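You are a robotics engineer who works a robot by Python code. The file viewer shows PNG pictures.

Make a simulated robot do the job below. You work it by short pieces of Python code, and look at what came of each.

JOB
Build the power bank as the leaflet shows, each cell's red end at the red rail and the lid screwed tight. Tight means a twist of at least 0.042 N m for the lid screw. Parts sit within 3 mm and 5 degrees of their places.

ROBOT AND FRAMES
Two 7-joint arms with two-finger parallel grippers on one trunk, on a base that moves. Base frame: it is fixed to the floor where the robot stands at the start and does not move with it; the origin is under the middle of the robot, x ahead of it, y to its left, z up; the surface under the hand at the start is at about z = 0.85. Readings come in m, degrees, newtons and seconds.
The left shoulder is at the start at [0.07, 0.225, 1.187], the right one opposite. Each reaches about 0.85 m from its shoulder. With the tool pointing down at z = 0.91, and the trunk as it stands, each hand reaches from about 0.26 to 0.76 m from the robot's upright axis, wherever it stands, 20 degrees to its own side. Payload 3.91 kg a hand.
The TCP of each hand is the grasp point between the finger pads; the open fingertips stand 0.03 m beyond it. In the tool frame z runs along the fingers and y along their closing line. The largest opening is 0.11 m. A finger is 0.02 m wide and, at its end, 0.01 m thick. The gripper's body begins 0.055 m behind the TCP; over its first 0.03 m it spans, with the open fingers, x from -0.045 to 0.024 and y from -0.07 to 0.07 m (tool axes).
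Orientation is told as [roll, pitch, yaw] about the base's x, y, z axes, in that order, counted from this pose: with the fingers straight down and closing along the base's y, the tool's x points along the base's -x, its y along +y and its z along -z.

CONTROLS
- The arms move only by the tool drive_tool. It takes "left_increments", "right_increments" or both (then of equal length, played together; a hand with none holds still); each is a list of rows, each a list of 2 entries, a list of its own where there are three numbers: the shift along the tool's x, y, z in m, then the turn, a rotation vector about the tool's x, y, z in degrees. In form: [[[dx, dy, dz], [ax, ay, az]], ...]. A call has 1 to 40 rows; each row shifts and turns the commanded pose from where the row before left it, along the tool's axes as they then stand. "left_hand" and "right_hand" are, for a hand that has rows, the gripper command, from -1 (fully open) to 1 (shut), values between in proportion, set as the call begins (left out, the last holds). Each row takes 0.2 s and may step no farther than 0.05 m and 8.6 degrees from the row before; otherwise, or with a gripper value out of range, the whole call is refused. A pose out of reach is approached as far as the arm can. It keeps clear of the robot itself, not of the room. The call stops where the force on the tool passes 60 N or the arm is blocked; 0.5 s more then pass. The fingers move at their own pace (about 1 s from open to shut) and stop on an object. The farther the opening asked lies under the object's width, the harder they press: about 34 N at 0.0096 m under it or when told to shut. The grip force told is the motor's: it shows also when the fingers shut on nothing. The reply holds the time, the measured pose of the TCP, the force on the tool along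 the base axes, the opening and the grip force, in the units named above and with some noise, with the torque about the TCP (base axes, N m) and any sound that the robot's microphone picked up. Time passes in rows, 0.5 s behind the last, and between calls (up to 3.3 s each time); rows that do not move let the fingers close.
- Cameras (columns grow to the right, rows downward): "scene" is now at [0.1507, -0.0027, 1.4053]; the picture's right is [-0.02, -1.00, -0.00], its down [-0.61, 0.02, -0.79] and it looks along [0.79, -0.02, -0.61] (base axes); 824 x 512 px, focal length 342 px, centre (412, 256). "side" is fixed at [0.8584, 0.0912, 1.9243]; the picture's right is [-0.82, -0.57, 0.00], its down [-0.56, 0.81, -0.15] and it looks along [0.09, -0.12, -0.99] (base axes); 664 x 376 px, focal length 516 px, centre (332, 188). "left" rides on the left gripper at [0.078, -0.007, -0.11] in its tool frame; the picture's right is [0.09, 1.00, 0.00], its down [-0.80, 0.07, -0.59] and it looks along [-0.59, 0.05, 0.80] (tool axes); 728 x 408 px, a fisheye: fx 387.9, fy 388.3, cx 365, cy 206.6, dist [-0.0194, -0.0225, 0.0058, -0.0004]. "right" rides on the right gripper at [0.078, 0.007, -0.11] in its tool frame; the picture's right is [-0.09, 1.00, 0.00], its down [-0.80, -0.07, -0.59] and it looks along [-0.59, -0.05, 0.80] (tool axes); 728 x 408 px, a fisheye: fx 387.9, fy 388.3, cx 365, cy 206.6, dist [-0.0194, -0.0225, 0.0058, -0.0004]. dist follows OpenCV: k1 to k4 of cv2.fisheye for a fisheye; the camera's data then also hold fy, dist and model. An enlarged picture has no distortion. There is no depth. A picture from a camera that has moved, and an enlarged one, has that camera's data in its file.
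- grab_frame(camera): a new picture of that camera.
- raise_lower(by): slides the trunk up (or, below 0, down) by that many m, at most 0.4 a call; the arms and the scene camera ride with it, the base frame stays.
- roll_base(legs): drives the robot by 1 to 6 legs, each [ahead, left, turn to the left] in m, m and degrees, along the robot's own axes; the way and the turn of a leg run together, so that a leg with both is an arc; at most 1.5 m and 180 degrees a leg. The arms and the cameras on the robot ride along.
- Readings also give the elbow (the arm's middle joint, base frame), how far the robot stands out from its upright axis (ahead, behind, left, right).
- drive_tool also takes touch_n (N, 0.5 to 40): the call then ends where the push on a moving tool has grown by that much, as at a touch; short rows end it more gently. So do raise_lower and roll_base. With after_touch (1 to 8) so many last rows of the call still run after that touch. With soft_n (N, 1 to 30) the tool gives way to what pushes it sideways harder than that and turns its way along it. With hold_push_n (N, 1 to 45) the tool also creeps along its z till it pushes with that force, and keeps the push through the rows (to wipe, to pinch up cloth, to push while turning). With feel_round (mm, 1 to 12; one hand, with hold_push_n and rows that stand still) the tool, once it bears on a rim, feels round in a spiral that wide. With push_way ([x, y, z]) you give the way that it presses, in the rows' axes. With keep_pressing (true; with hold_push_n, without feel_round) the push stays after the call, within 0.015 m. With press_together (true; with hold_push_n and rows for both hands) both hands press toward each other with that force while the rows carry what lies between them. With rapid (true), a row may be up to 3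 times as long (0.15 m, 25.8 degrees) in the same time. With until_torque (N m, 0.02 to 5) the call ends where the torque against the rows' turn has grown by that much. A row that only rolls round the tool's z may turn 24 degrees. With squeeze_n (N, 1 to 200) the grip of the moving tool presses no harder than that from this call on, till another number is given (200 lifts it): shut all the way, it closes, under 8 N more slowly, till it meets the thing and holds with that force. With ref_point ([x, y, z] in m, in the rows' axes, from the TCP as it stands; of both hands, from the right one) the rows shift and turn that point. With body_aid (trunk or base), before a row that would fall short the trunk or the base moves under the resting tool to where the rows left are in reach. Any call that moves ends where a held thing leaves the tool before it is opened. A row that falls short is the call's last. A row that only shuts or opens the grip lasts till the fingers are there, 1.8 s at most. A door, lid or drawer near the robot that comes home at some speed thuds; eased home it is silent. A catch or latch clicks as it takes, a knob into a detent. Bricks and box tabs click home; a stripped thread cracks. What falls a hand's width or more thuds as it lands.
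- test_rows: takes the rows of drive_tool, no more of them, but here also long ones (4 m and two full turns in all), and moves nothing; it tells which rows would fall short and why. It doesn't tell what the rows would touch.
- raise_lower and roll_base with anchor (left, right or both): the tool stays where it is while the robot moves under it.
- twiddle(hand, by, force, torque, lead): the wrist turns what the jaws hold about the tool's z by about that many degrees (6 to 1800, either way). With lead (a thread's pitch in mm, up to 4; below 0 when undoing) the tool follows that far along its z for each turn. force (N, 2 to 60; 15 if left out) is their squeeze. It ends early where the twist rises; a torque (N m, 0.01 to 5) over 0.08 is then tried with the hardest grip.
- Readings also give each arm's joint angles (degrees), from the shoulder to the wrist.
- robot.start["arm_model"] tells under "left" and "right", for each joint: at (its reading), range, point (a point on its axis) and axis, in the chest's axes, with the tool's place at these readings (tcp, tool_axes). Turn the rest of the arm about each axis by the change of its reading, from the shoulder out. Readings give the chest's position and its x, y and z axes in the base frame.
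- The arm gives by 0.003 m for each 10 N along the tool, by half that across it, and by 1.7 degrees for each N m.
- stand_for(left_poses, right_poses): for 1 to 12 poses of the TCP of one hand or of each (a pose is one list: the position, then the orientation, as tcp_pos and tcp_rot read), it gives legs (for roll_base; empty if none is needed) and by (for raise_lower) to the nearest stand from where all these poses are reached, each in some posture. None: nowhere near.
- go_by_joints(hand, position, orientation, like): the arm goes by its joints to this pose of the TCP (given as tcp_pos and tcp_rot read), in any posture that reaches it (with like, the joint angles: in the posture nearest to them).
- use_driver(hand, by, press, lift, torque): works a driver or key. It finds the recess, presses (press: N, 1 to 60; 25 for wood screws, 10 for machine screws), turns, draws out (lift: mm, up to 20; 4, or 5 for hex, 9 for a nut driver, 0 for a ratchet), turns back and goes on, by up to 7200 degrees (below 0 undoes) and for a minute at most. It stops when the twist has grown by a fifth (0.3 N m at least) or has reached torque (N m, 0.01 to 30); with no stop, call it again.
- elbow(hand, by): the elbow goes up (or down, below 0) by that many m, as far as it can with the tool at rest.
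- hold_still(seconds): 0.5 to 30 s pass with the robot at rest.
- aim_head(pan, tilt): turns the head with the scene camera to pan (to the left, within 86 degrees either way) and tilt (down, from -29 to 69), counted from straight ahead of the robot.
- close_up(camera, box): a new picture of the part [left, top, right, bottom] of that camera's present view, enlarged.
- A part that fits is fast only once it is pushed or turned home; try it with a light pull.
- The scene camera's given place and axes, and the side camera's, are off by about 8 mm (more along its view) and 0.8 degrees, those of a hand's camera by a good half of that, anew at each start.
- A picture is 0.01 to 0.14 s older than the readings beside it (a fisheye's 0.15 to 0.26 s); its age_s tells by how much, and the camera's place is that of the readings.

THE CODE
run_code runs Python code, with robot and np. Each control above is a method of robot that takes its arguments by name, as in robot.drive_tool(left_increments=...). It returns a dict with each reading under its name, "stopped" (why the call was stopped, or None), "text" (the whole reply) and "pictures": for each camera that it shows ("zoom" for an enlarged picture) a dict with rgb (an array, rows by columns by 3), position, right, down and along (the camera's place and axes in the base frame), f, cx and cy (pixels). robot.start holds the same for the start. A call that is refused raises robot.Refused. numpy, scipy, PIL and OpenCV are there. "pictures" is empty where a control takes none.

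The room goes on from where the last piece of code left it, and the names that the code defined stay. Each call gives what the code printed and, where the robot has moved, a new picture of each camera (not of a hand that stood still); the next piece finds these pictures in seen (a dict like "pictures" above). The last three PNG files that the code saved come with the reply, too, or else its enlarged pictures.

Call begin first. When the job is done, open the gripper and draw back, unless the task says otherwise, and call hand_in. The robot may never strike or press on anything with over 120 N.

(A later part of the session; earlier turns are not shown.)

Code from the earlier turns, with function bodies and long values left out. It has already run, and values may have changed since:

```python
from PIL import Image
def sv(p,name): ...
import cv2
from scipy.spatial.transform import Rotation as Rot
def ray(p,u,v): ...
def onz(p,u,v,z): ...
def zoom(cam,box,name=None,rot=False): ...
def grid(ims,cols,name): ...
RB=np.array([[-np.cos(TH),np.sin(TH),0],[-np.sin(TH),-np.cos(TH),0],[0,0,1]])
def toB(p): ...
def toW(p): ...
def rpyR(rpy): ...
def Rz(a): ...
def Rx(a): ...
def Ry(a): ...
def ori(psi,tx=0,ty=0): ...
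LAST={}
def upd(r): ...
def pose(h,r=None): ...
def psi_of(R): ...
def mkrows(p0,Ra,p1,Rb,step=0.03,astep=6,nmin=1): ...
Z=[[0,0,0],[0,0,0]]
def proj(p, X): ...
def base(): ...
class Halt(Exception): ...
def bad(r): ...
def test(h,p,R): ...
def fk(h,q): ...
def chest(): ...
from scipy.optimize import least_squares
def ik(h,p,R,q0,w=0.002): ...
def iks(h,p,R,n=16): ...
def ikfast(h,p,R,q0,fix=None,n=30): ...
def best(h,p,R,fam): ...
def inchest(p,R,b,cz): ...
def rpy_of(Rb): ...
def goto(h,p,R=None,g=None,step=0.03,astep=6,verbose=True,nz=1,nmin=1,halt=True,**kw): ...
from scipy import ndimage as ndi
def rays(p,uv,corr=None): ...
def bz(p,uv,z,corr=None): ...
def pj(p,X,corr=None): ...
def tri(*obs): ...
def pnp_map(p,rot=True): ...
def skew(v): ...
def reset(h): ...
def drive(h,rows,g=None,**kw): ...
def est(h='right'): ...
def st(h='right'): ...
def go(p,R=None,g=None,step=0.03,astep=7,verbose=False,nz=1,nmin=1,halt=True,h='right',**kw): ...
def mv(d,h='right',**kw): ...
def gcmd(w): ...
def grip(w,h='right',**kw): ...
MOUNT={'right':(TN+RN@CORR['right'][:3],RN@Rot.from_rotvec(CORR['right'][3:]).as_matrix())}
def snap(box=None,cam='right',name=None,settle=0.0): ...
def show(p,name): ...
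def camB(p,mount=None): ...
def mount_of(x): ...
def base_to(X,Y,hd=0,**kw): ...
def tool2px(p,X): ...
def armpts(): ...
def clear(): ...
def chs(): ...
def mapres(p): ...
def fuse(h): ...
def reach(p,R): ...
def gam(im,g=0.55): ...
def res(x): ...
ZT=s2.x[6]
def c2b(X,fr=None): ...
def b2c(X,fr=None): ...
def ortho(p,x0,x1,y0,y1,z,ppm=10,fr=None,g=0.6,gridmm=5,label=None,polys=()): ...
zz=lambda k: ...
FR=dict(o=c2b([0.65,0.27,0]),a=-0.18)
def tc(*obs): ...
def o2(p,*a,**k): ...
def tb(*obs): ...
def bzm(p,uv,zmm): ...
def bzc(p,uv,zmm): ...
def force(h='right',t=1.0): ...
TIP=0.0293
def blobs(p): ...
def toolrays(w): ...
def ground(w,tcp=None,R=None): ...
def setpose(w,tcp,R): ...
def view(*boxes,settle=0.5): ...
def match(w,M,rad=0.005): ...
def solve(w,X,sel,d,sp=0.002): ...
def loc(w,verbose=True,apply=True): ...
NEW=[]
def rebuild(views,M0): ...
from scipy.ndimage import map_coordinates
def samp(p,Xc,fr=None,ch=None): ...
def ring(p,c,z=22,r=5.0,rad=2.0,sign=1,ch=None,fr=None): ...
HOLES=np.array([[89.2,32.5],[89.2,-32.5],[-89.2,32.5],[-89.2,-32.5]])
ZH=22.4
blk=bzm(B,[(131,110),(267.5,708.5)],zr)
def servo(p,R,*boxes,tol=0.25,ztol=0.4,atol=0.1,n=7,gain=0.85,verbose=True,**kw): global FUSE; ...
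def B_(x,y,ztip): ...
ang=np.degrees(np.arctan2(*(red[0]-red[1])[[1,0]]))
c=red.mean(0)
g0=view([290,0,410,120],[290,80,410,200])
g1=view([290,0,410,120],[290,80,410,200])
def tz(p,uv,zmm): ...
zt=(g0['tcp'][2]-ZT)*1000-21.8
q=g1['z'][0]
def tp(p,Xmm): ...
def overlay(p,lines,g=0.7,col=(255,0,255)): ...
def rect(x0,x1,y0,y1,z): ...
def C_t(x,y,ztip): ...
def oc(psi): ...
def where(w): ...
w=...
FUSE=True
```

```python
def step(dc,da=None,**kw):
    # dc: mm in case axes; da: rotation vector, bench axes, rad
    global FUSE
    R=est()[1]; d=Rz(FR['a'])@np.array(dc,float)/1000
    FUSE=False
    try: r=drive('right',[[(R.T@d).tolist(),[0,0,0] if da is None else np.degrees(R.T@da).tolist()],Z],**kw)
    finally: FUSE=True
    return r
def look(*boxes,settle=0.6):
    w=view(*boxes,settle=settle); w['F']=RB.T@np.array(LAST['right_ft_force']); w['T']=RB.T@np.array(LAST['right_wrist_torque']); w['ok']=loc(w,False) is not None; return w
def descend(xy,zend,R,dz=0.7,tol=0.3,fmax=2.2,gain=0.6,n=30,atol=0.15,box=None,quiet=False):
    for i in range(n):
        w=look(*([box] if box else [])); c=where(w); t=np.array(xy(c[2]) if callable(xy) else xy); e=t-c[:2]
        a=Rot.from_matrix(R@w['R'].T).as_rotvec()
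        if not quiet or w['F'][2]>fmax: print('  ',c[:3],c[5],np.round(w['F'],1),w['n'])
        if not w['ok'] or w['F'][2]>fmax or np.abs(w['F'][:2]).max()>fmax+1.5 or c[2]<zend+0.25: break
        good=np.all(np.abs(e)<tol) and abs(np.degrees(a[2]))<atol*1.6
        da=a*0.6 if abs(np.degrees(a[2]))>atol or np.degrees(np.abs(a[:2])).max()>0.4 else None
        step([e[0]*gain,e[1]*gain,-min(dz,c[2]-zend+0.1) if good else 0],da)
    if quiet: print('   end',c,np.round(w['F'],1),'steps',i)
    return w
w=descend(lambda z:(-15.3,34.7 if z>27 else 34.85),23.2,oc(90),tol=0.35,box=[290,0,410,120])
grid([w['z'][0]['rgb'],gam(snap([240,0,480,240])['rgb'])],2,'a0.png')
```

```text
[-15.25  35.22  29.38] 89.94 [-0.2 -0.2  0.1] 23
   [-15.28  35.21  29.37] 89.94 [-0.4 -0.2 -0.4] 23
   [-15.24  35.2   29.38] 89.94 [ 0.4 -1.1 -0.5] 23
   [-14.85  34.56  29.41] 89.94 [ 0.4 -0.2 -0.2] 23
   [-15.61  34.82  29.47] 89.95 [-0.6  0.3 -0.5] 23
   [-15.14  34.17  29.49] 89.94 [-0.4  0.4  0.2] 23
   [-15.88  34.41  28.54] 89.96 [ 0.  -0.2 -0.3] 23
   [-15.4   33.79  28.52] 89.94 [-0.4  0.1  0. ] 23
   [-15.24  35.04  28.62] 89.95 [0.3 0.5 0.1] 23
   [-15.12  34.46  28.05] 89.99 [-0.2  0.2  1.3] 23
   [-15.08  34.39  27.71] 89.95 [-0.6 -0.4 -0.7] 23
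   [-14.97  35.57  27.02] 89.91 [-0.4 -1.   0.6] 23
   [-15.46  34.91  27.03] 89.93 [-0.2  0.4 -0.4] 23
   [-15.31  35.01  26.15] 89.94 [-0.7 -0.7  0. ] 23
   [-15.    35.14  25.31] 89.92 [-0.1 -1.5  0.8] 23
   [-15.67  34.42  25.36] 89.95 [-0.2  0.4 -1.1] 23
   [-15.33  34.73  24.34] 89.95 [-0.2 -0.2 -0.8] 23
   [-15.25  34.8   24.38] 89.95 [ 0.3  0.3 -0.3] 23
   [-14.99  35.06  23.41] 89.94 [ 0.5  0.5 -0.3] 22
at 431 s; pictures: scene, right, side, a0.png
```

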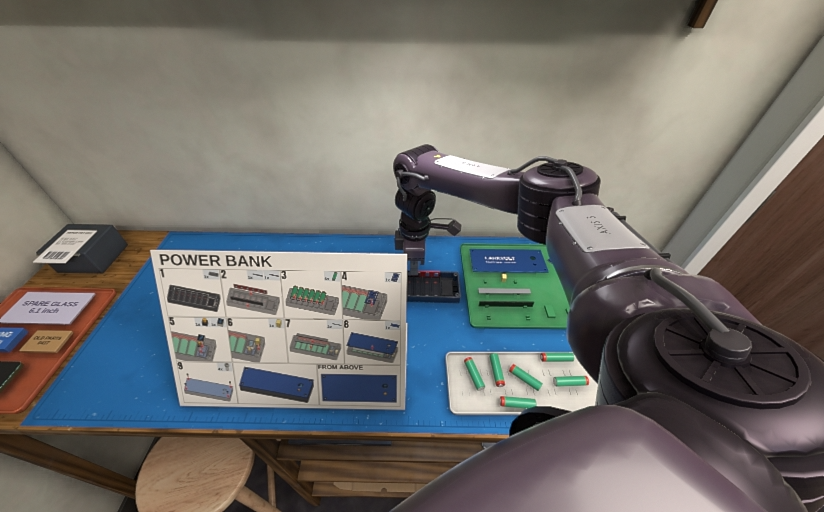

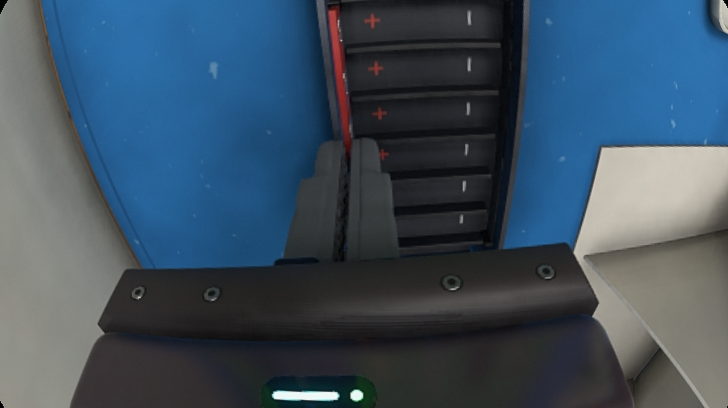

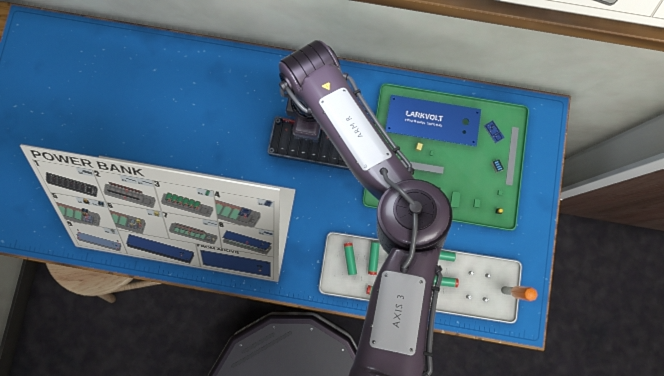

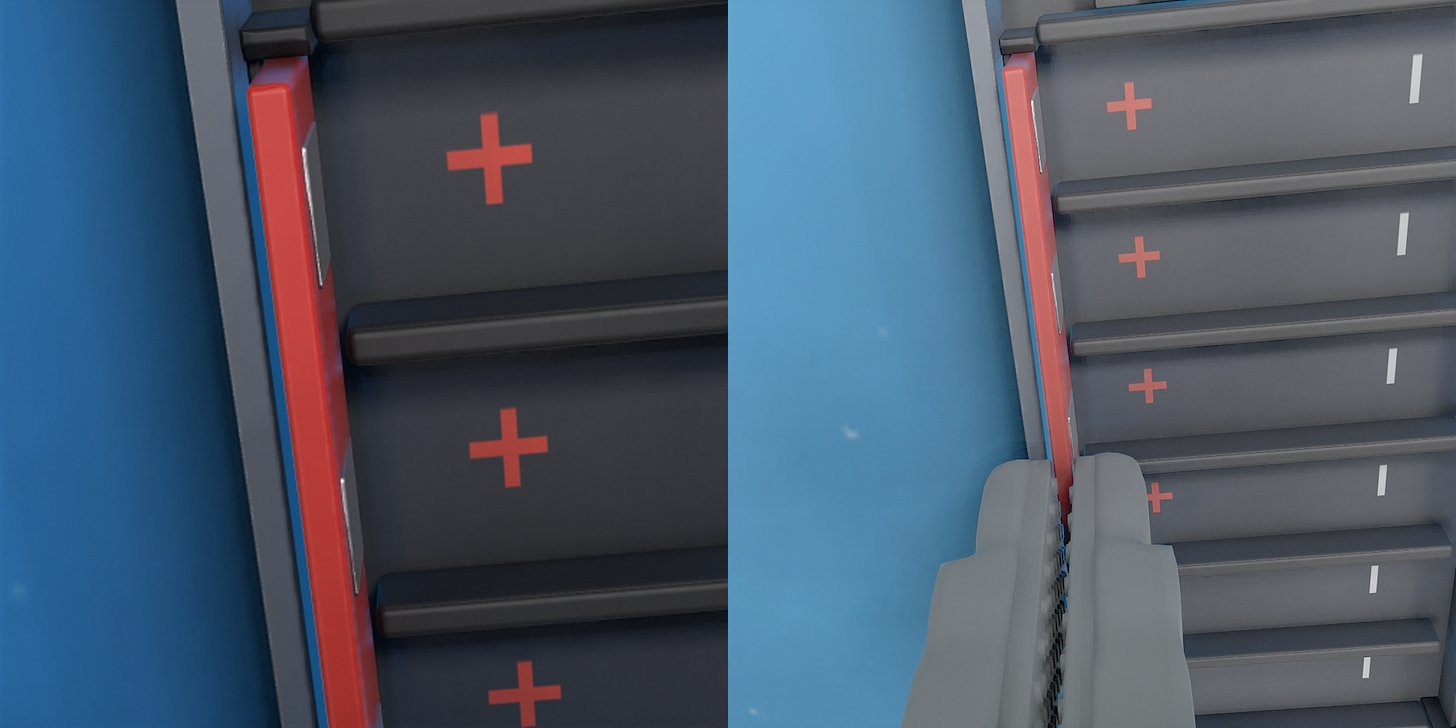

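```python
step([0,-0.1,-0.4]); grip(0.007); st(); grip(0.012)
mv([0,0,20],step=0.008)
go(C_t(-14.6,10,55),oc(10),g=gcmd(0.11)); go(C_t(-14.6,20,55),oc(0))
w=look([200,40,500,240]); print(where(w))
q=w['z'][0]
Image.fromarray(overlay(q,[rect(-78.5,49.3,33.4,36.4,20.0)])).save('a0.png')
```

```text
R p [-534.6  370.7  905. ] rd [ 0.5  1.1 -0.4] rot [-0.02 -0.27 89.76] F [-0.1 -0.5 -1.2] open 8.4 grip 0.1 q [ 72  46 -86  50 -75  -4  44]
[-14.2   19.94  55.81  -0.28   0.06   0.07]
at 439 s; pictures: scene, right, side, a0.png
```

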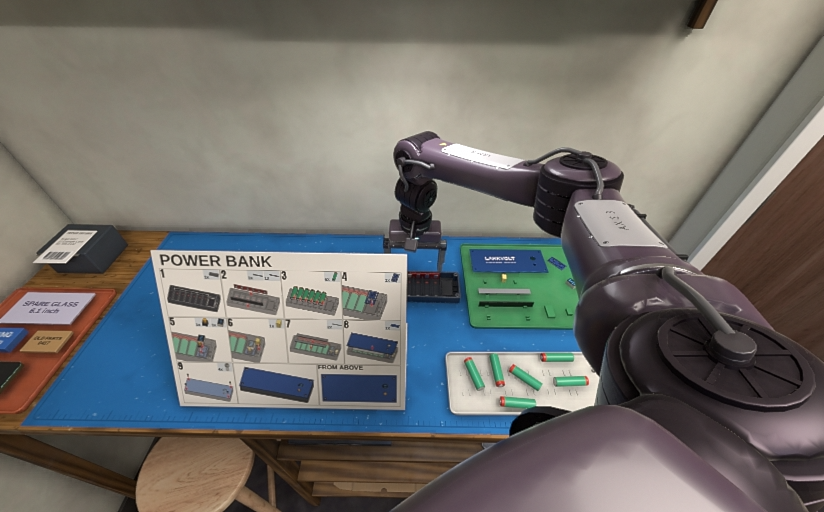

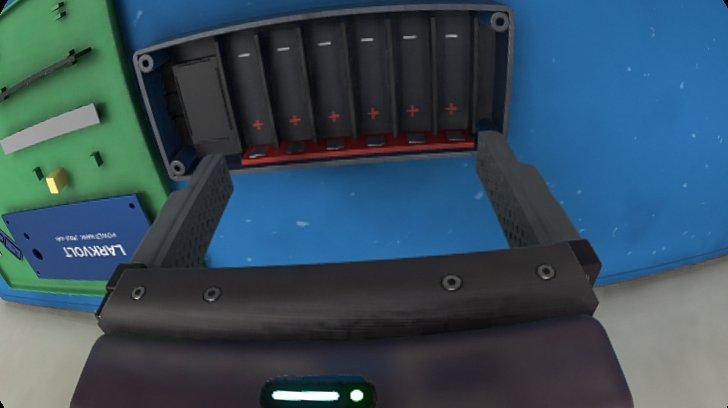

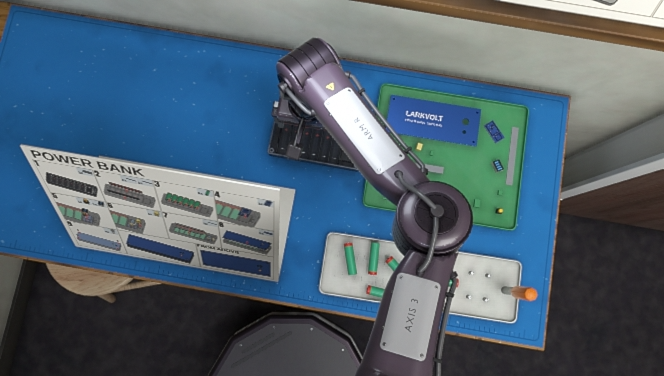

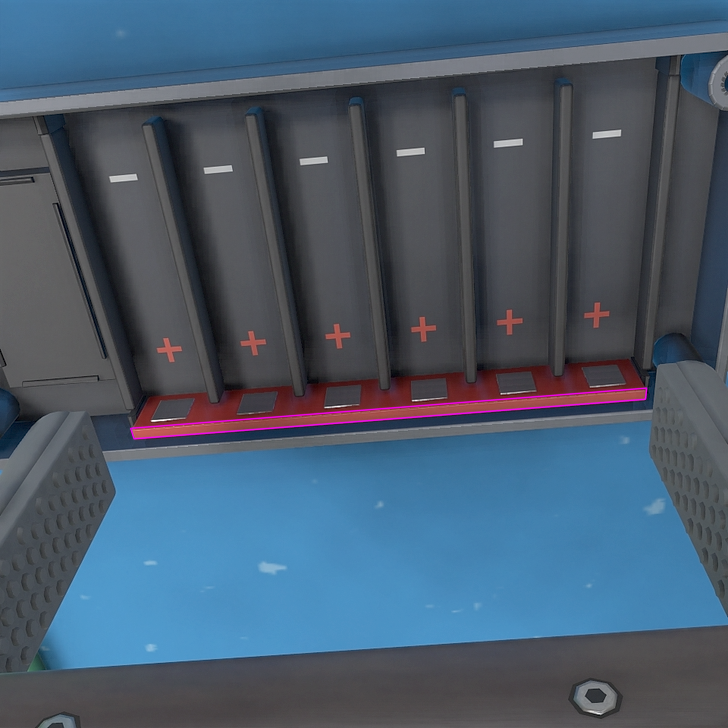

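```python
def casepose(w,update=True,ims=None,holes=None):
    A_=[];B_2=[]
    for h in (HOLES if holes is None else holes):
        o=[r_ for r_ in [ring(p,h,ZH,rad=2.5) for p in (ims or w['w']+w['z'])] if r_ is not None and r_[1]>14]
        if o: A_.append(h);B_2.append(max(o,key=lambda t:t[1])[0])
    A_=np.array(A_);B_2=np.array(B_2)
    if len(A_)<2: print('  case: too few holes',np.round(B_2-A_,2) if len(A_) else ''); return
    a0=A_-A_.mean(0);b0=B_2-B_2.mean(0); th=np.arctan2((a0[:,0]*b0[:,1]-a0[:,1]*b0[:,0]).sum(),(a0*b0).sum())
    R2=Rz(np.degrees(th))[:2,:2]; t=B_2.mean(0)-R2@A_.mean(0)
    print('  case shift',np.round(t,2),round(np.degrees(th),2),'n',len(A_),'res',np.round(np.abs(B_2-A_@R2.T-t).max(),2))
    if update and len(A_)>=3: FR['o']=c2b([t[0],t[1],0]); FR['a']+=np.degrees(th)
casepose(w,False)
ang=np.degrees(np.arctan2(*(blk[0]-blk[1])[[1,0]])); c=blk.mean(0); print(c,ang)
go(C_t(-14.6,10,65),oc(45))
go(B_(c[0]+0.3,c[1],55),ori(90+ang),g=gcmd(0.016))
go(B_(c[0]+0.3,c[1],27),step=0.01)
w=servo(B_(c[0]+0.3,c[1],27),ori(90+ang),[250,0,470,220],tol=0.5,ztol=1,atol=0.15)
go(B_(c[0]+0.3,c[1],18.2),step=0.003)
w=servo(B_(c[0]+0.3,c[1],18.0),ori(90+ang),[250,0,470,220],tol=0.4,ztol=0.4,atol=0.15)
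grip(0,squeeze_n=15); st()
g0=view([290,0,410,120]); loc(g0)
mv([0,0,10],step=0.003); mv([0,0,30],step=0.008); st()
g1=view([290,0,410,120]); loc(g1)
grid([gam(g0['z'][0]['rgb']),gam(g1['z'][0]['rgb'])],2,'a0.png'); print((g0['tcp'][2]-ZT)*1000-21.8)
```

```text
case shift [0.12 0.22] -0.1 n 3 res 0.18
[-316.65  286.25   21.8 ] 0.6740368979845054
  servo n 9 [[1.69, -0.39, 1.55, 0.07], [0.56, -0.63, -0.92, -0.06], [-0.42, 0.14, -0.03, -0.06]]
  servo n 9 [[-0.21, 0.96, -0.9, -0.06], [-0.06, 0.65, 1.5, 0.07], [-0.01, 0.51, -0.14, 0.08], [0.04, 0.54, -0.11, 0.07], [0.15, -1.53, -0.7, -0.06], [-0.61, -0.15, 0.82, -0.07], [0.36, 0.04, 0.15, 0.08]]
R p [-316.7  286.2  899.9] rd [-0.3  0.4  0.6] rot [-0.07  0.   90.6 ] F [-0.8  0.4  0.5] open 2.4 grip 14.4 q [ 68  87 -95  89 -63  -1  41]
  loc n 9 / 9 d [ 0.02 -0.37  0.69] [-0.02 -0.04 -0.03] sd [0.19 0.18 0.35]
R p [-316.7  285.9  940.6] rd [ 0.8  0.2 -0.1] rot [-0.12  0.03 90.58] F [ 0.3  0.2 -0.1] open 2.4 grip 14.9 q [ 70  90 -91  92 -70  -1  41]
  loc n 11 / 11 d [ 0.15  0.63 -1.33] [-0.04 -0.04 -0.01] sd [0.23 0.24 0.36]
26.048999858098764
at 462 s; pictures: scene, right, side, a0.png
```

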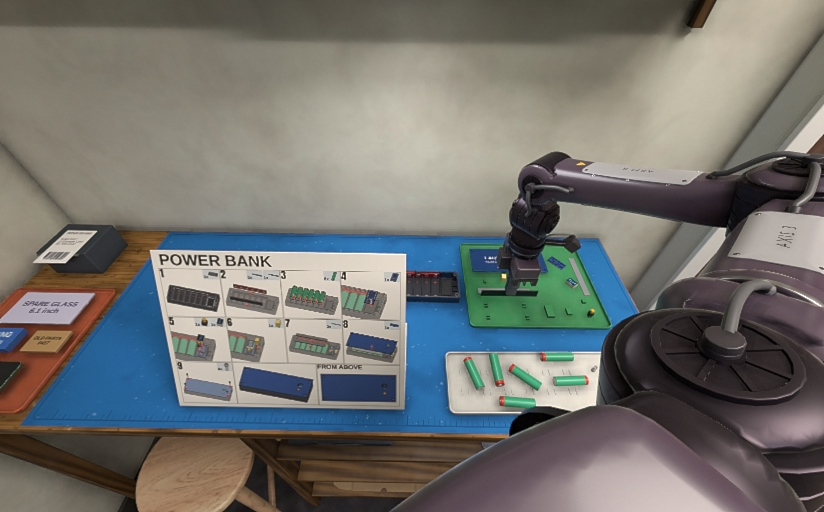

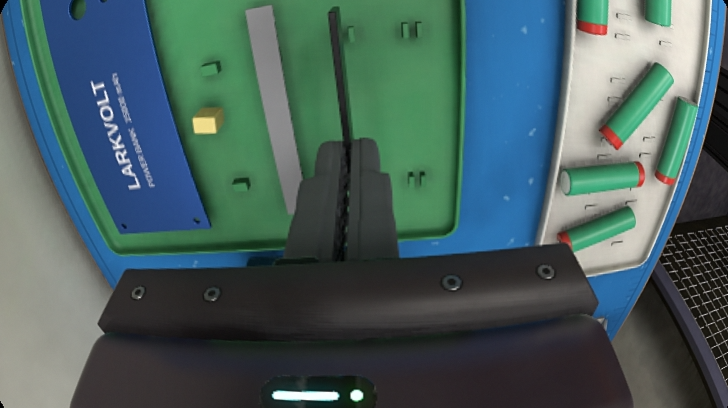

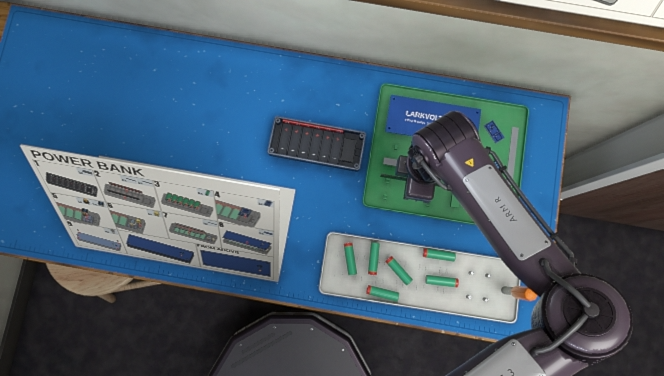

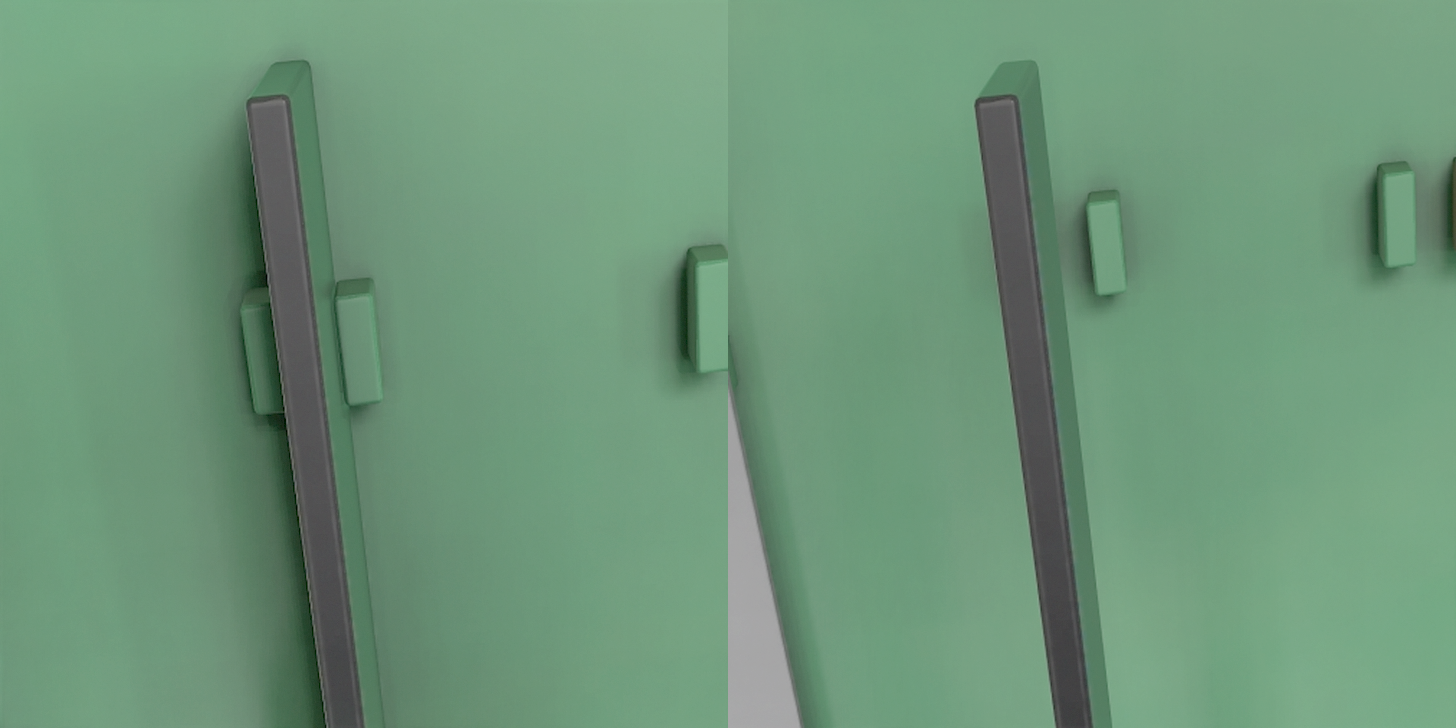

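```python
def marks(p,ks=range(6)):
    out=[]
    g=np.arange(-4.5,4.51,0.15); XX,YY=np.meshgrid(g,g)
    for k in ks:
        for y,ch in((21,lambda im:im[...,0]-im[...,1]),(-21,lambda im:im[...,1])):
            x=40.4-22*k; v=samp(p,np.stack([XX+x,YY+y,0*XX+1.9],-1),ch=ch)
            if np.isnan(v).any(): continue
            v=v-np.median(v); m=v>0.5*v.max(); area=m.sum()*0.15**2
            if v.max()>35 and (9<area<15 if y>0 else 5<area<9): out.append((x,y,XX[m].mean(),YY[m].mean()))
    return np.round(np.array(out),2)
q=g1['z'][0]; print(tz(q,[(247,99),(290,96),(268,96),(326,727),(364,727)],26.05)); print(tz(q,[(274,62),(310,61)],44.05))
go(C_t(-14.6,-34.7,58),oc(90),step=0.015)
go(C_t(-14.6,-34.7,31.5),step=0.006)
w=look([210,0,450,240]); print(where(w)); print(marks(w['z'][0]))
Image.fromarray(overlay(w['z'][0],[rect(-79,49.8,-33.0,-36.6,12.5)])).save('a0.png')
```

```text
[[64.09 -1.6  26.05]
 [64.02  1.21 26.05]
 [64.14 -0.22 26.05]
 [20.55 -1.79 26.05]
 [20.29  1.18 26.05]]
[[64.1  -1.06 44.05]
 [63.94  1.55 44.05]]
[-14.56 -34.84  32.9   -0.06   0.1   90.06]
[[ 40.4  -21.    -0.07   0.08]
 [ 18.4  -21.     0.01   0.08]
 [ -3.6  -21.     0.16   0.08]
 [-69.6   21.     0.19   0.13]]
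at 468 s; pictures: scene, right, side, a0.png
```

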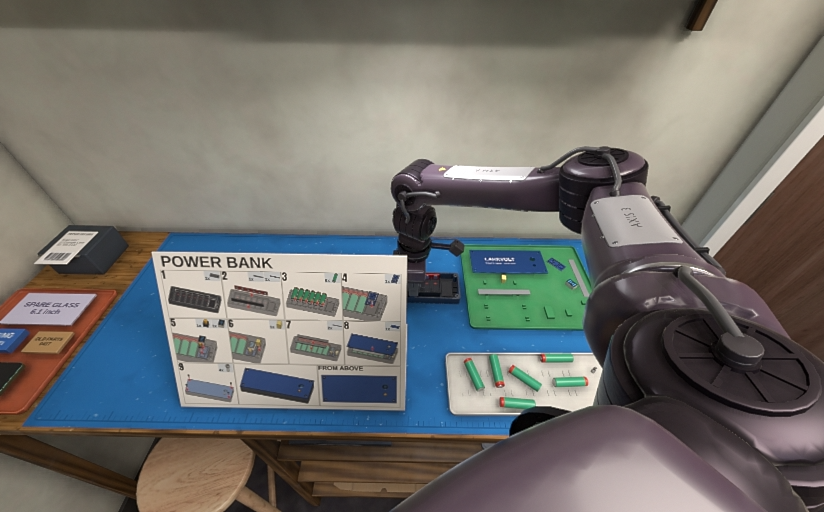

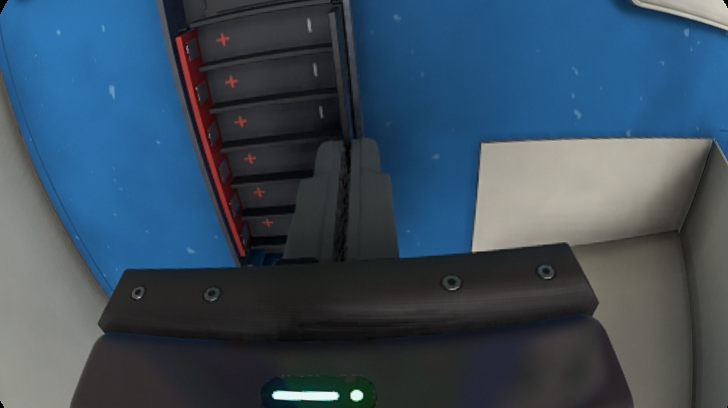

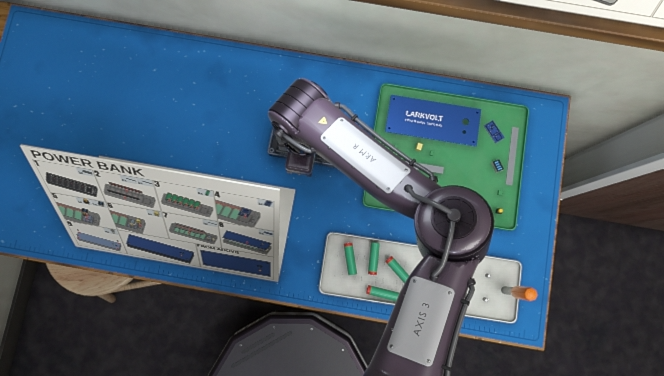

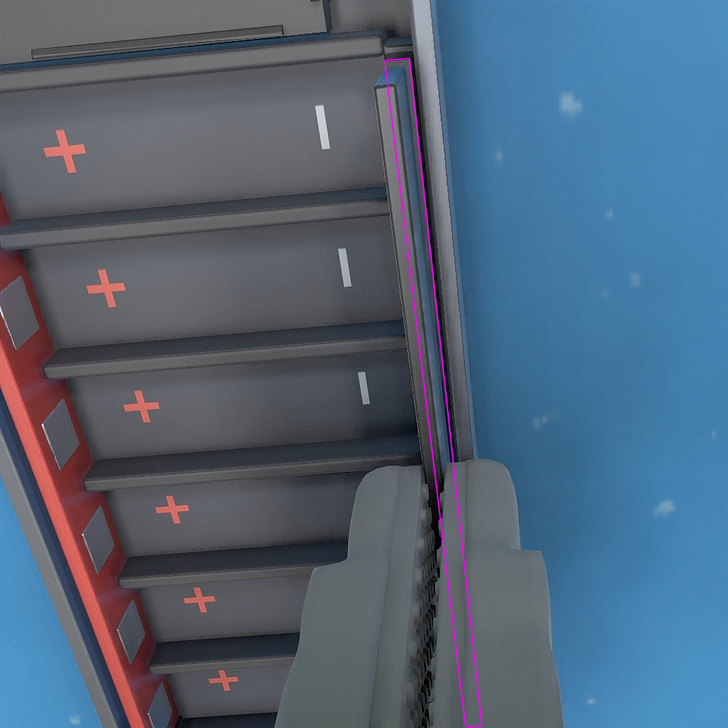

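```python
w=descend(lambda z:(-14.7,-34.4 if z>27 else -34.6),23.2,oc(90),tol=0.35,box=[290,0,410,120],n=40)
show(w['z'][0],'a0.png')
```

```text
[-14.65 -34.77  32.97] 90.06 [ 0.1  1.4 -0.7] 31
   [-14.64 -34.78  32.96] 90.06 [-0.3 -0.1  0.4] 31
   [-14.2  -34.8   32.12] 90.05 [-0.7 -0.4 -0.1] 31
   [-14.24 -34.79  32.15] 90.06 [-0.5  0.2  0.1] 31
   [-14.26 -34.8   32.14] 90.06 [-0.4 -0.5 -0.4] 31
   [-14.95 -33.89  32.36] 90.07 [-0.8 -0.2  1.1] 30
   [-14.4  -34.83  31.51] 90.05 [-0.3  0.4 -1. ] 31
   [-15.1  -33.92  31.73] 90.06 [0.8 0.4 0. ] 30
   [-14.62 -33.82  32.91] 90.05 [ 0.   0.1 -0.2] 31
   [-14.67 -33.89  32.87] 90.06 [-0.3  0.1 -0.6] 31
   [-14.18 -34.84  33.01] 90.04 [-0.2 -0.1 -0.2] 31
   [-14.26 -34.91  33.04] 90.05 [ 0.4 -0.3  0.4] 31
   [-15.09 -34.38  33.27] 90.06 [ 0.2 -0.3  0. ] 30
   [-15.06 -34.34  33.23] 90.06 [-0.4 -0.8 -0.1] 30
   [-15.07 -34.35  33.23] 90.06 [-0.3 -0.1  0.1] 30
   [-14.65 -34.35  32.38] 90.05 [ 0.8 -0.   0.3] 31
   [-14.67 -34.35  32.4 ] 90.05 [-0.   0.1 -0.2] 31
   [-14.21 -34.35  31.58] 90.05 [ 0.1 -0.4 -0.8] 31
   [-14.27 -34.38  31.58] 90.05 [-0.  -0.1 -0.2] 31
   [-14.57 -34.35  31.01] 90.05 [ 0.1  0.3 -0.7] 31
   [-14.6  -34.41  30.99] 90.06 [-0.   0.2 -1.1] 31
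   [-15.21 -34.46  30.16] 90.06 [-0.1  0.7  0.4] 30
   [-15.17 -34.43  30.19] 90.05 [-0.4  0.2  1.1] 30
   [-14.77 -34.41  30.37] 90.06 [ 0.5 -0.3 -0.2] 30
   [-14.37 -34.43  29.54] 90.05 [-0.1  0.3  0.4] 31
   [-14.98 -34.47  28.7 ] 90.06 [-0.2  0.9 -0.8] 30
   [-15.62 -34.56  27.87] 90.06 [ 1.  -0.4  0.1] 29
   [-15.2  -34.52  28.08] 90.05 [ 0.9 -0.3  0. ] 30
   [-13.84 -34.52  28.22] 90.05 [-0.1  0.4  0.1] 31
   [-14.48 -34.62  27.39] 90.06 [-1.3 -0.   0. ] 31
   [-15.11 -34.65  26.55] 90.06 [ 0.1 -0.   0.6] 29
   [-15.06 -34.58  26.59] 90.05 [-0.  -0.1 -0.4] 30
   [-14.67 -34.57  26.78] 90.05 [ 0.7 -0.9  0.2] 30
   [-14.45 -34.6   25.97] 90.06 [-0.3  0.6 -0.3] 31
   [-14.41 -34.65  25.25] 90.08 [-0.9  0.3  1.1] 31
   [-14.37 -34.73  24.53] 90.07 [-1.   0.9  0.3] 31
   [-14.2  -34.16  23.88] 90.02 [-0.2 -0.7  0.6] 30
   [-14.87 -34.24  24.11] 90.05 [ 0.  -0.4 -1.3] 29
   [-14.83 -34.24  24.08] 90.04 [-0.1  0.  -0.7] 29
   [-14.81 -34.24  24.07] 90.04 [ 0.2  0.  -0.8] 29
at 512 s; pictures: scene, right, side, a0.png
```

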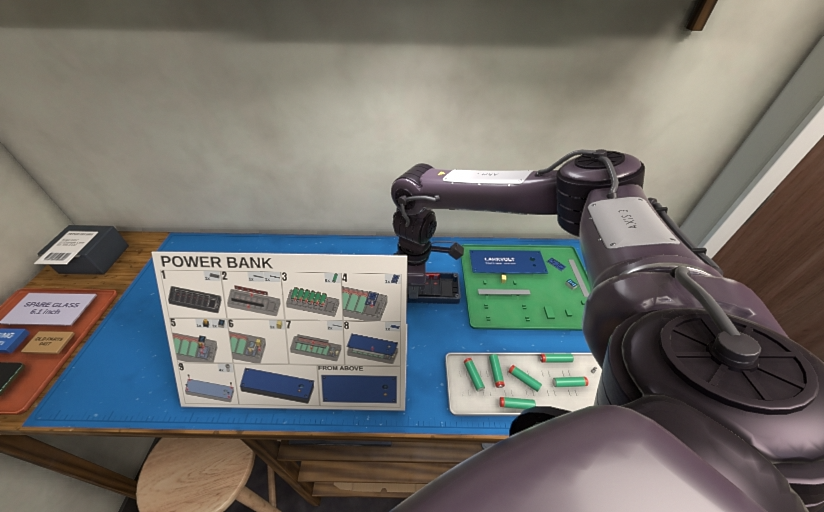

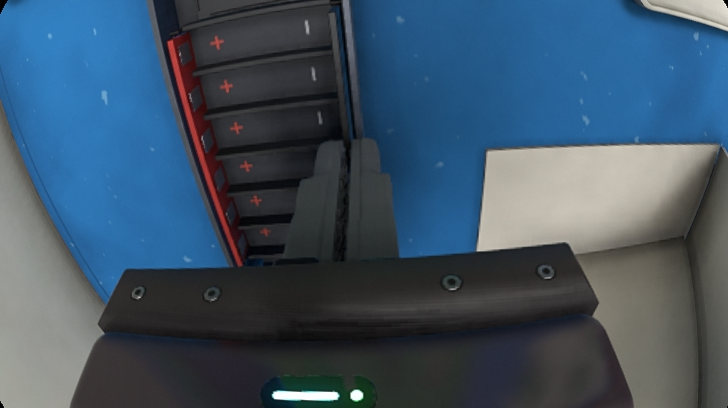

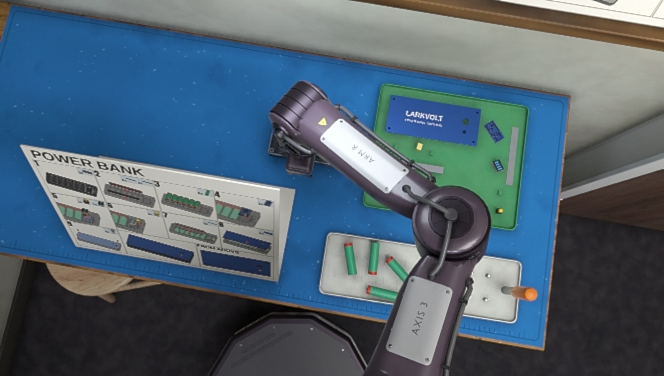

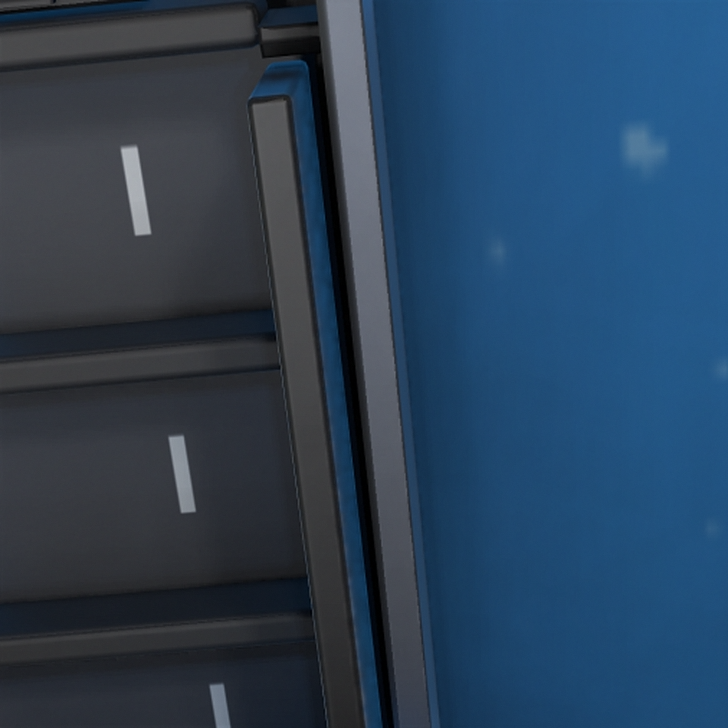

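```python
step([0,0,-0.9]); w=look(); print(where(w),w['F'])
grip(0.007); grip(0.012); mv([0,0,25],step=0.008)
go(C_t(-5,-10,60),oc(180),g=gcmd(0.11))
w=look([200,20,500,220]); print(where(w)); casepose(w,False); print(marks(w['z'][0]))
Image.fromarray(overlay(w['z'][0],[rect(-78.5,49.3,33.4,36.4,20.0),rect(-78.5,49.3,-33.4,-36.4,20.0)])).save('a0.png'); wr=w
```

```text
[-14.67 -34.95  22.89  -0.08   0.09  90.04] [ 0.2658  0.0967 -0.3   ]
[ -4.79  -9.86  60.02   0.02   0.06 179.93]
  case shift [0.27 0.19] 0.12 n 3 res 0.08
[[ 40.4  -21.     0.28   0.24]
 [ 18.4   21.     0.36   0.26]
 [ 18.4  -21.     0.36   0.23]
 [ -3.6   21.     0.44   0.18]
 [ -3.6  -21.     0.46   0.22]
 [-25.6   21.     0.48   0.14]
 [-25.6  -21.     0.47   0.21]
 [-47.6   21.     0.51   0.12]
 [-47.6  -21.     0.51   0.18]
 [-69.6   21.     0.54   0.08]
 [-69.6  -21.     0.52   0.14]]
at 521 s; pictures: scene, right, side, a0.png
```

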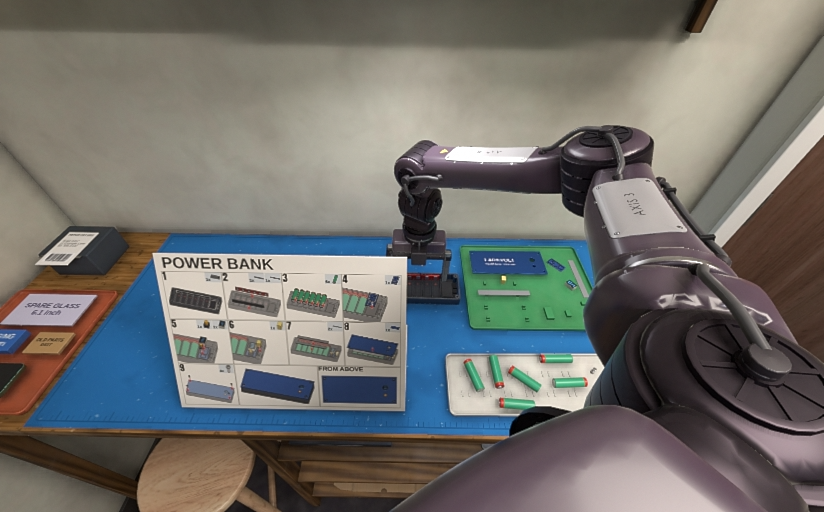

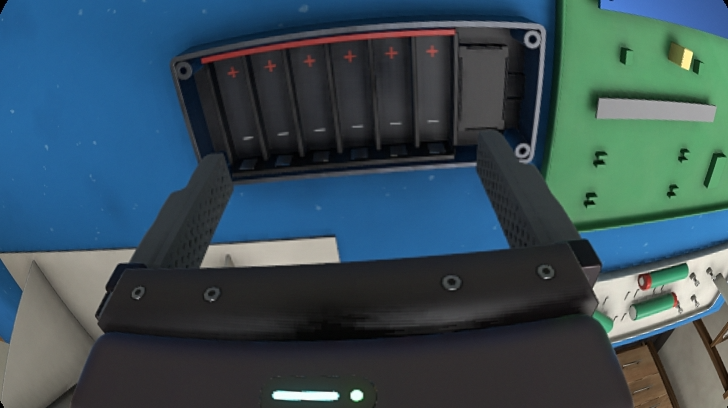

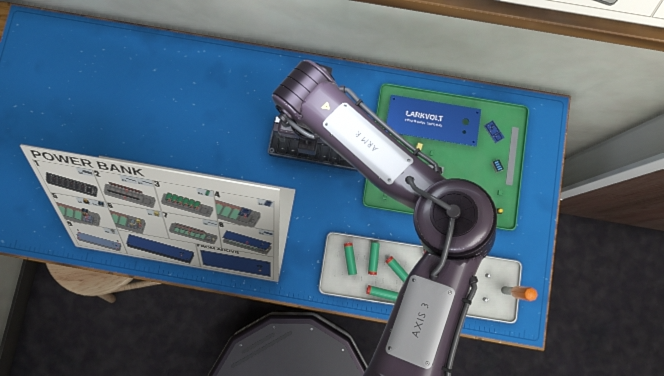

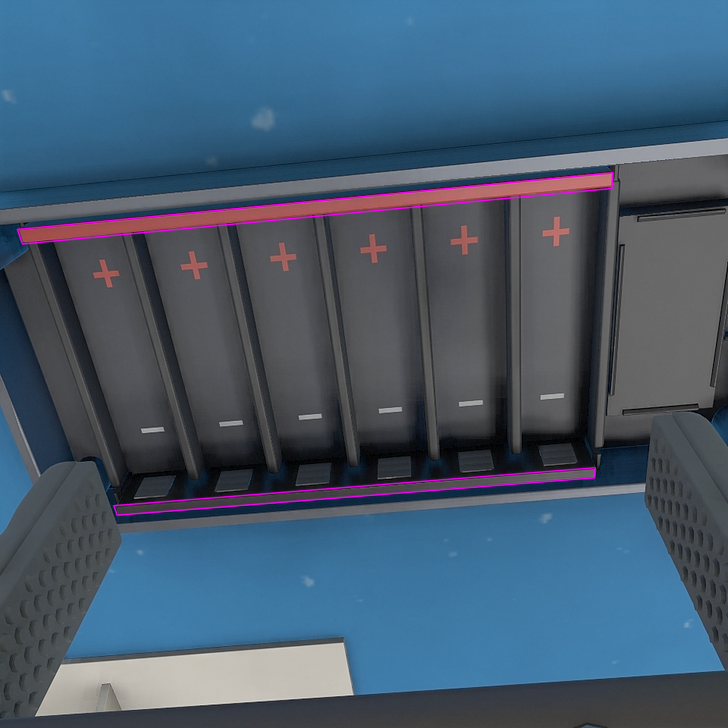

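```python
FR['o']=c2b([0.33,0.2,0]); FR['a']+=0.08
go([-0.42,0.22,0.97],ori(180)); print(clear())
go([-0.38,0.11,0.95],ori(180),verbose=True); print(clear()); u1=look([200,0,500,270]); print(u1['n'])
go([-0.27,0.11,0.95],ori(180),verbose=True); print(clear()); u2=look([200,0,500,270]); print(u2['n'])
BF=dict(o=np.array([0,0,ZT]),a=0.0)
grid([ortho(u1['z'][0],-460,-300,20,180,13,4.5,fr=BF,g=1,gridmm=10),ortho(u2['z'][0],-350,-190,20,180,13,4.5,fr=BF,g=1,gridmm=10)],2,'a0.png')
```

```text
[np.float64(0.063), np.float64(0.246)]
R p [-380.   110.1  950. ] rd [ 0.3  1.1 -0.3] rot [  -0.   -0. -180.] F [0.1 0.  0.8] open 110.0 grip 0.0 q [  82  100 -106  132  -70  -15  -21]
[np.float64(0.051), np.float64(0.2)]
18
R p [-270.   109.9  950. ] rd [ 1.1 -1.2 -0.9] rot [ -0.    -0.   179.99] F [0.3 0.2 0.1] open 110.0 grip 0.1 q [  79  121 -107  128  -65  -11  -47]
[np.float64(0.16), np.float64(0.091)]
12
at 526 s; pictures: scene, right, side, a0.png
```

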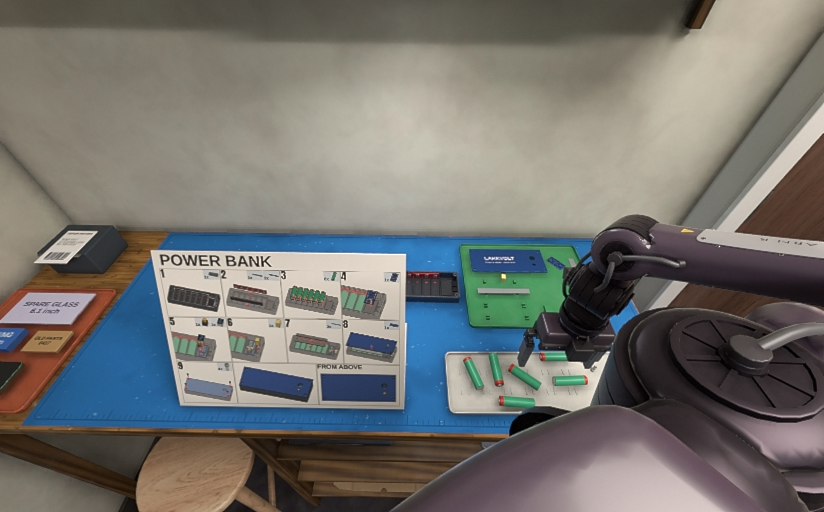

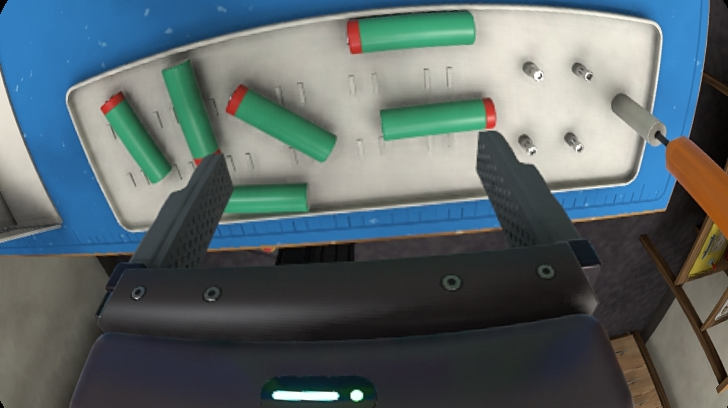

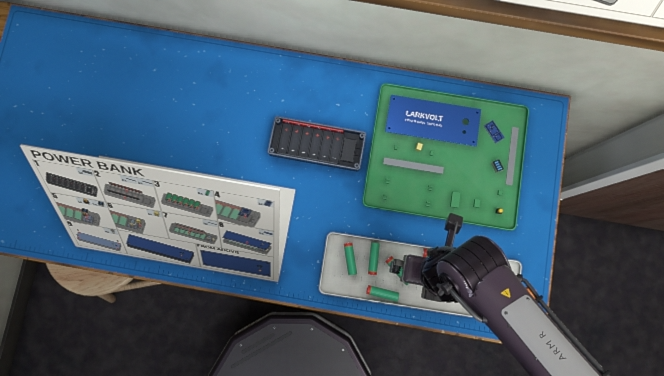

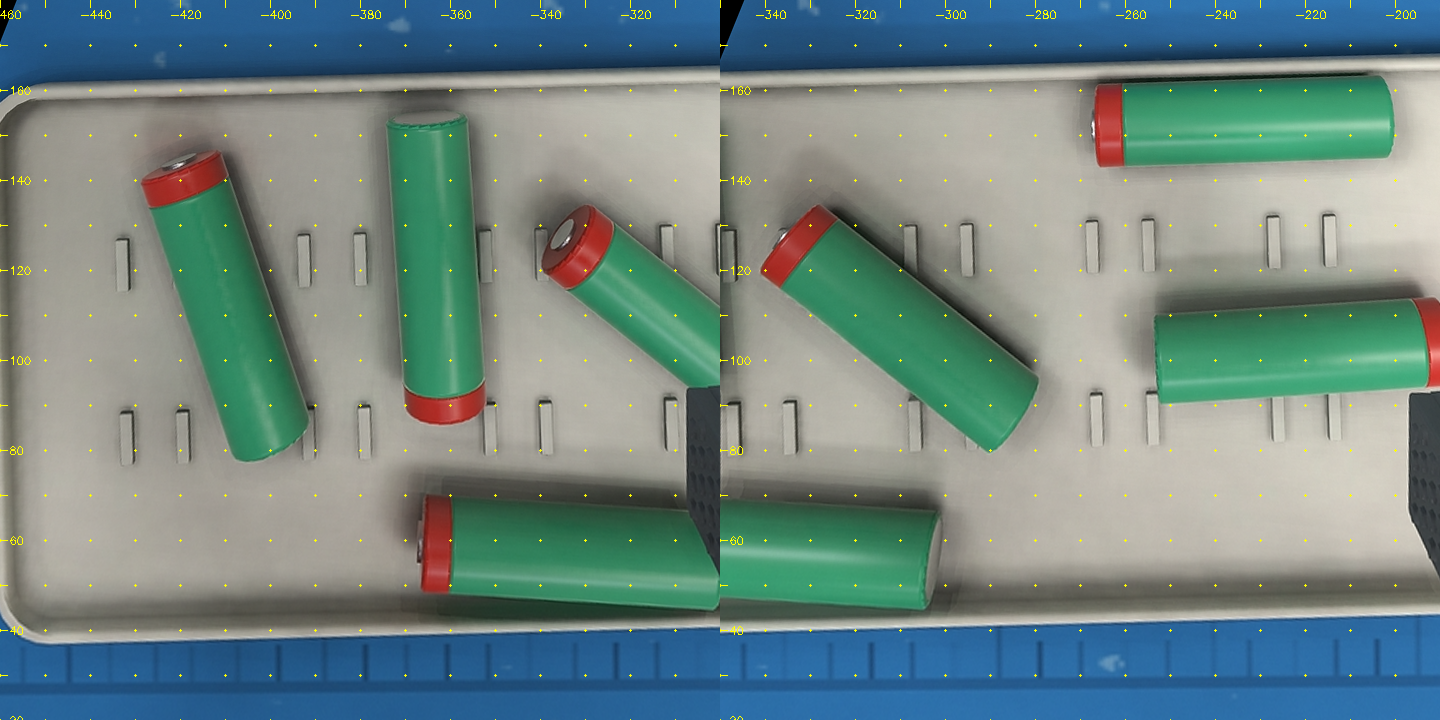

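```python
def sdf(p,kind):
    key='sdf'+kind
    if key not in p:
        im=ndi.gaussian_filter(np.asarray(p['rgb']).astype(float),(0.7,0.7,0)); r,g,b=im[...,0],im[...,1],im[...,2]
        if kind=='g': m=(g-r>0.17*g+4)&(g>b*1.06)
        else: m=(r-g>0.33*r+6)
        m=ndi.binary_fill_holes(ndi.binary_opening(m,iterations=1))
        p[key]=ndi.gaussian_filter(np.where(m,0.5-ndi.distance_transform_edt(m),ndi.distance_transform_edt(~m)-0.5),1.0)
        occ=(im.max(2)<105)&(im.max(2)-im.min(2)<22)
        p['occ']=ndi.binary_dilation(ndi.binary_opening(occ,iterations=3),iterations=5)
    return p[key]
CD=dict(R=9.2,s0=-32.3,s1=26.2,s2=32.0)
def celldir(x): a,t=np.radians(x[3]),np.radians(x[4]); return np.array([np.cos(a)*np.cos(t),np.sin(a)*np.cos(t),np.sin(t)])
def cellpts(p,x,D):
    c=x[:3]/1000+[0,0,ZT]; u=celldir(x); o,_=camB(p); v=o-c; v=v-u*(v@u); dist=np.linalg.norm(v); v/=dist; n=np.cross(u,v); R=D['R']/1000
    ph=np.arccos(R/dist); S=lambda s,a:c+np.outer(np.atleast_1d(s)/1000+0*a,u)+R*(np.outer(np.cos(a+0*s),v)+np.outer(np.sin(a+0*s),n))
    ss=np.linspace(D['s0']+2,D['s1']-1,24); aa=np.linspace(-0.75*ph,0.75*ph,16)
    return np.vstack([S(ss,ph+0*ss),S(ss,-ph+0*ss),S(D['s0']+0*aa,aa),S(D['s1']+0*aa,aa)])
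def cellres(p,x,D,sel=None):
    uv=pj(p,cellpts(p,x,D))-0.5; sd=sdf(p,'g'); o,_=camB(p); k=np.linalg.norm(x[:3]/1000+[0,0,ZT]-o)/p['f']*1000
    if sel is None:
        ins=(uv>3).all(1)&(uv<724).all(1); uvi=np.clip(np.round(uv).astype(int),0,727)
        return ins&~p['occ'][uvi[:,1],uvi[:,0]]
    return map_coordinates(sd,[uv[sel,1],uv[sel,0]],order=1,mode='nearest')*k
def fitcell(ps,x0,dims=False,prior=(3,3,2,5,2.5),verbose=True):
    x=np.array(x0,float); x0=x.copy(); ex=np.zeros(2)
    for fs in(1.5,0.4,0.12):
        sels=[cellres(p,x,CD) for p in ps]
        def f(y):
            D=dict(CD)
            if dims: D['R']+=y[5]; D['s0']+=y[6]
            return np.r_[np.concatenate([cellres(p,y,D,s_) for p,s_ in zip(ps,sels)]),0.1*(y[:5]-x0)/prior]
        s=least_squares(f,np.r_[x,ex] if dims else x,loss='cauchy',f_scale=fs,diff_step=None,x_scale=1.0); x=s.x[:5]; ex=s.x[5:] if dims else ex
    if verbose: print('  cell',np.round(s.x,2),'n',[int(a.sum()) for a in sels],'med',round(np.median(np.abs(s.fun[:-5])),3))
    return x
CELL=dict(A=[-410,111,14,107,0],B=[-363.5,120,14,-87,0],C=[-309,107,14,141,0],D=[-334,57,13,178,0],E=[-234,153,13,181,0],F=[-221,102,14,4,0])
ps=u1['z']+u2['z']+u1['w']+u2['w']+NEW[7]['w'][1:]+NEW[10]['w'][1:]
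for k in CELL: print(k,end=''); fitcell(ps,CELL[k],dims=True)
```

```text
A  cell [-409.75  112.72   13.34  108.55    0.05   -0.44    1.01] n [54, 0, 54, 0, 46, 0, 17, 0] med 0.039
B  cell [-363.1   122.52   13.43  -86.18   -0.05   -0.32    0.37] n [66, 15, 38, 78, 36, 0, 25, 2] med 0.05
C  cell [-309.15  107.39   13.52  141.21    0.76   -0.27    0.91] n [45, 56, 0, 63, 55, 0, 55, 25] med 0.051
D  cell [-333.82   56.12   11.88  179.66    3.5     2.02    0.61] n [33, 16, 0, 33, 11, 0, 30, 19] med 0.284
E  cell [-234.05  153.23   11.93  181.58    1.12    0.24    0.67] n [0, 58, 0, 48, 18, 57, 22, 77] med 0.062
F  cell [-221.47  101.89   12.67    4.24    1.17   -0.31    0.69] n [0, 54, 0, 54, 5, 53, 13, 54] med 0.071
at 526 s; pictures: none, as the robot has not moved
```

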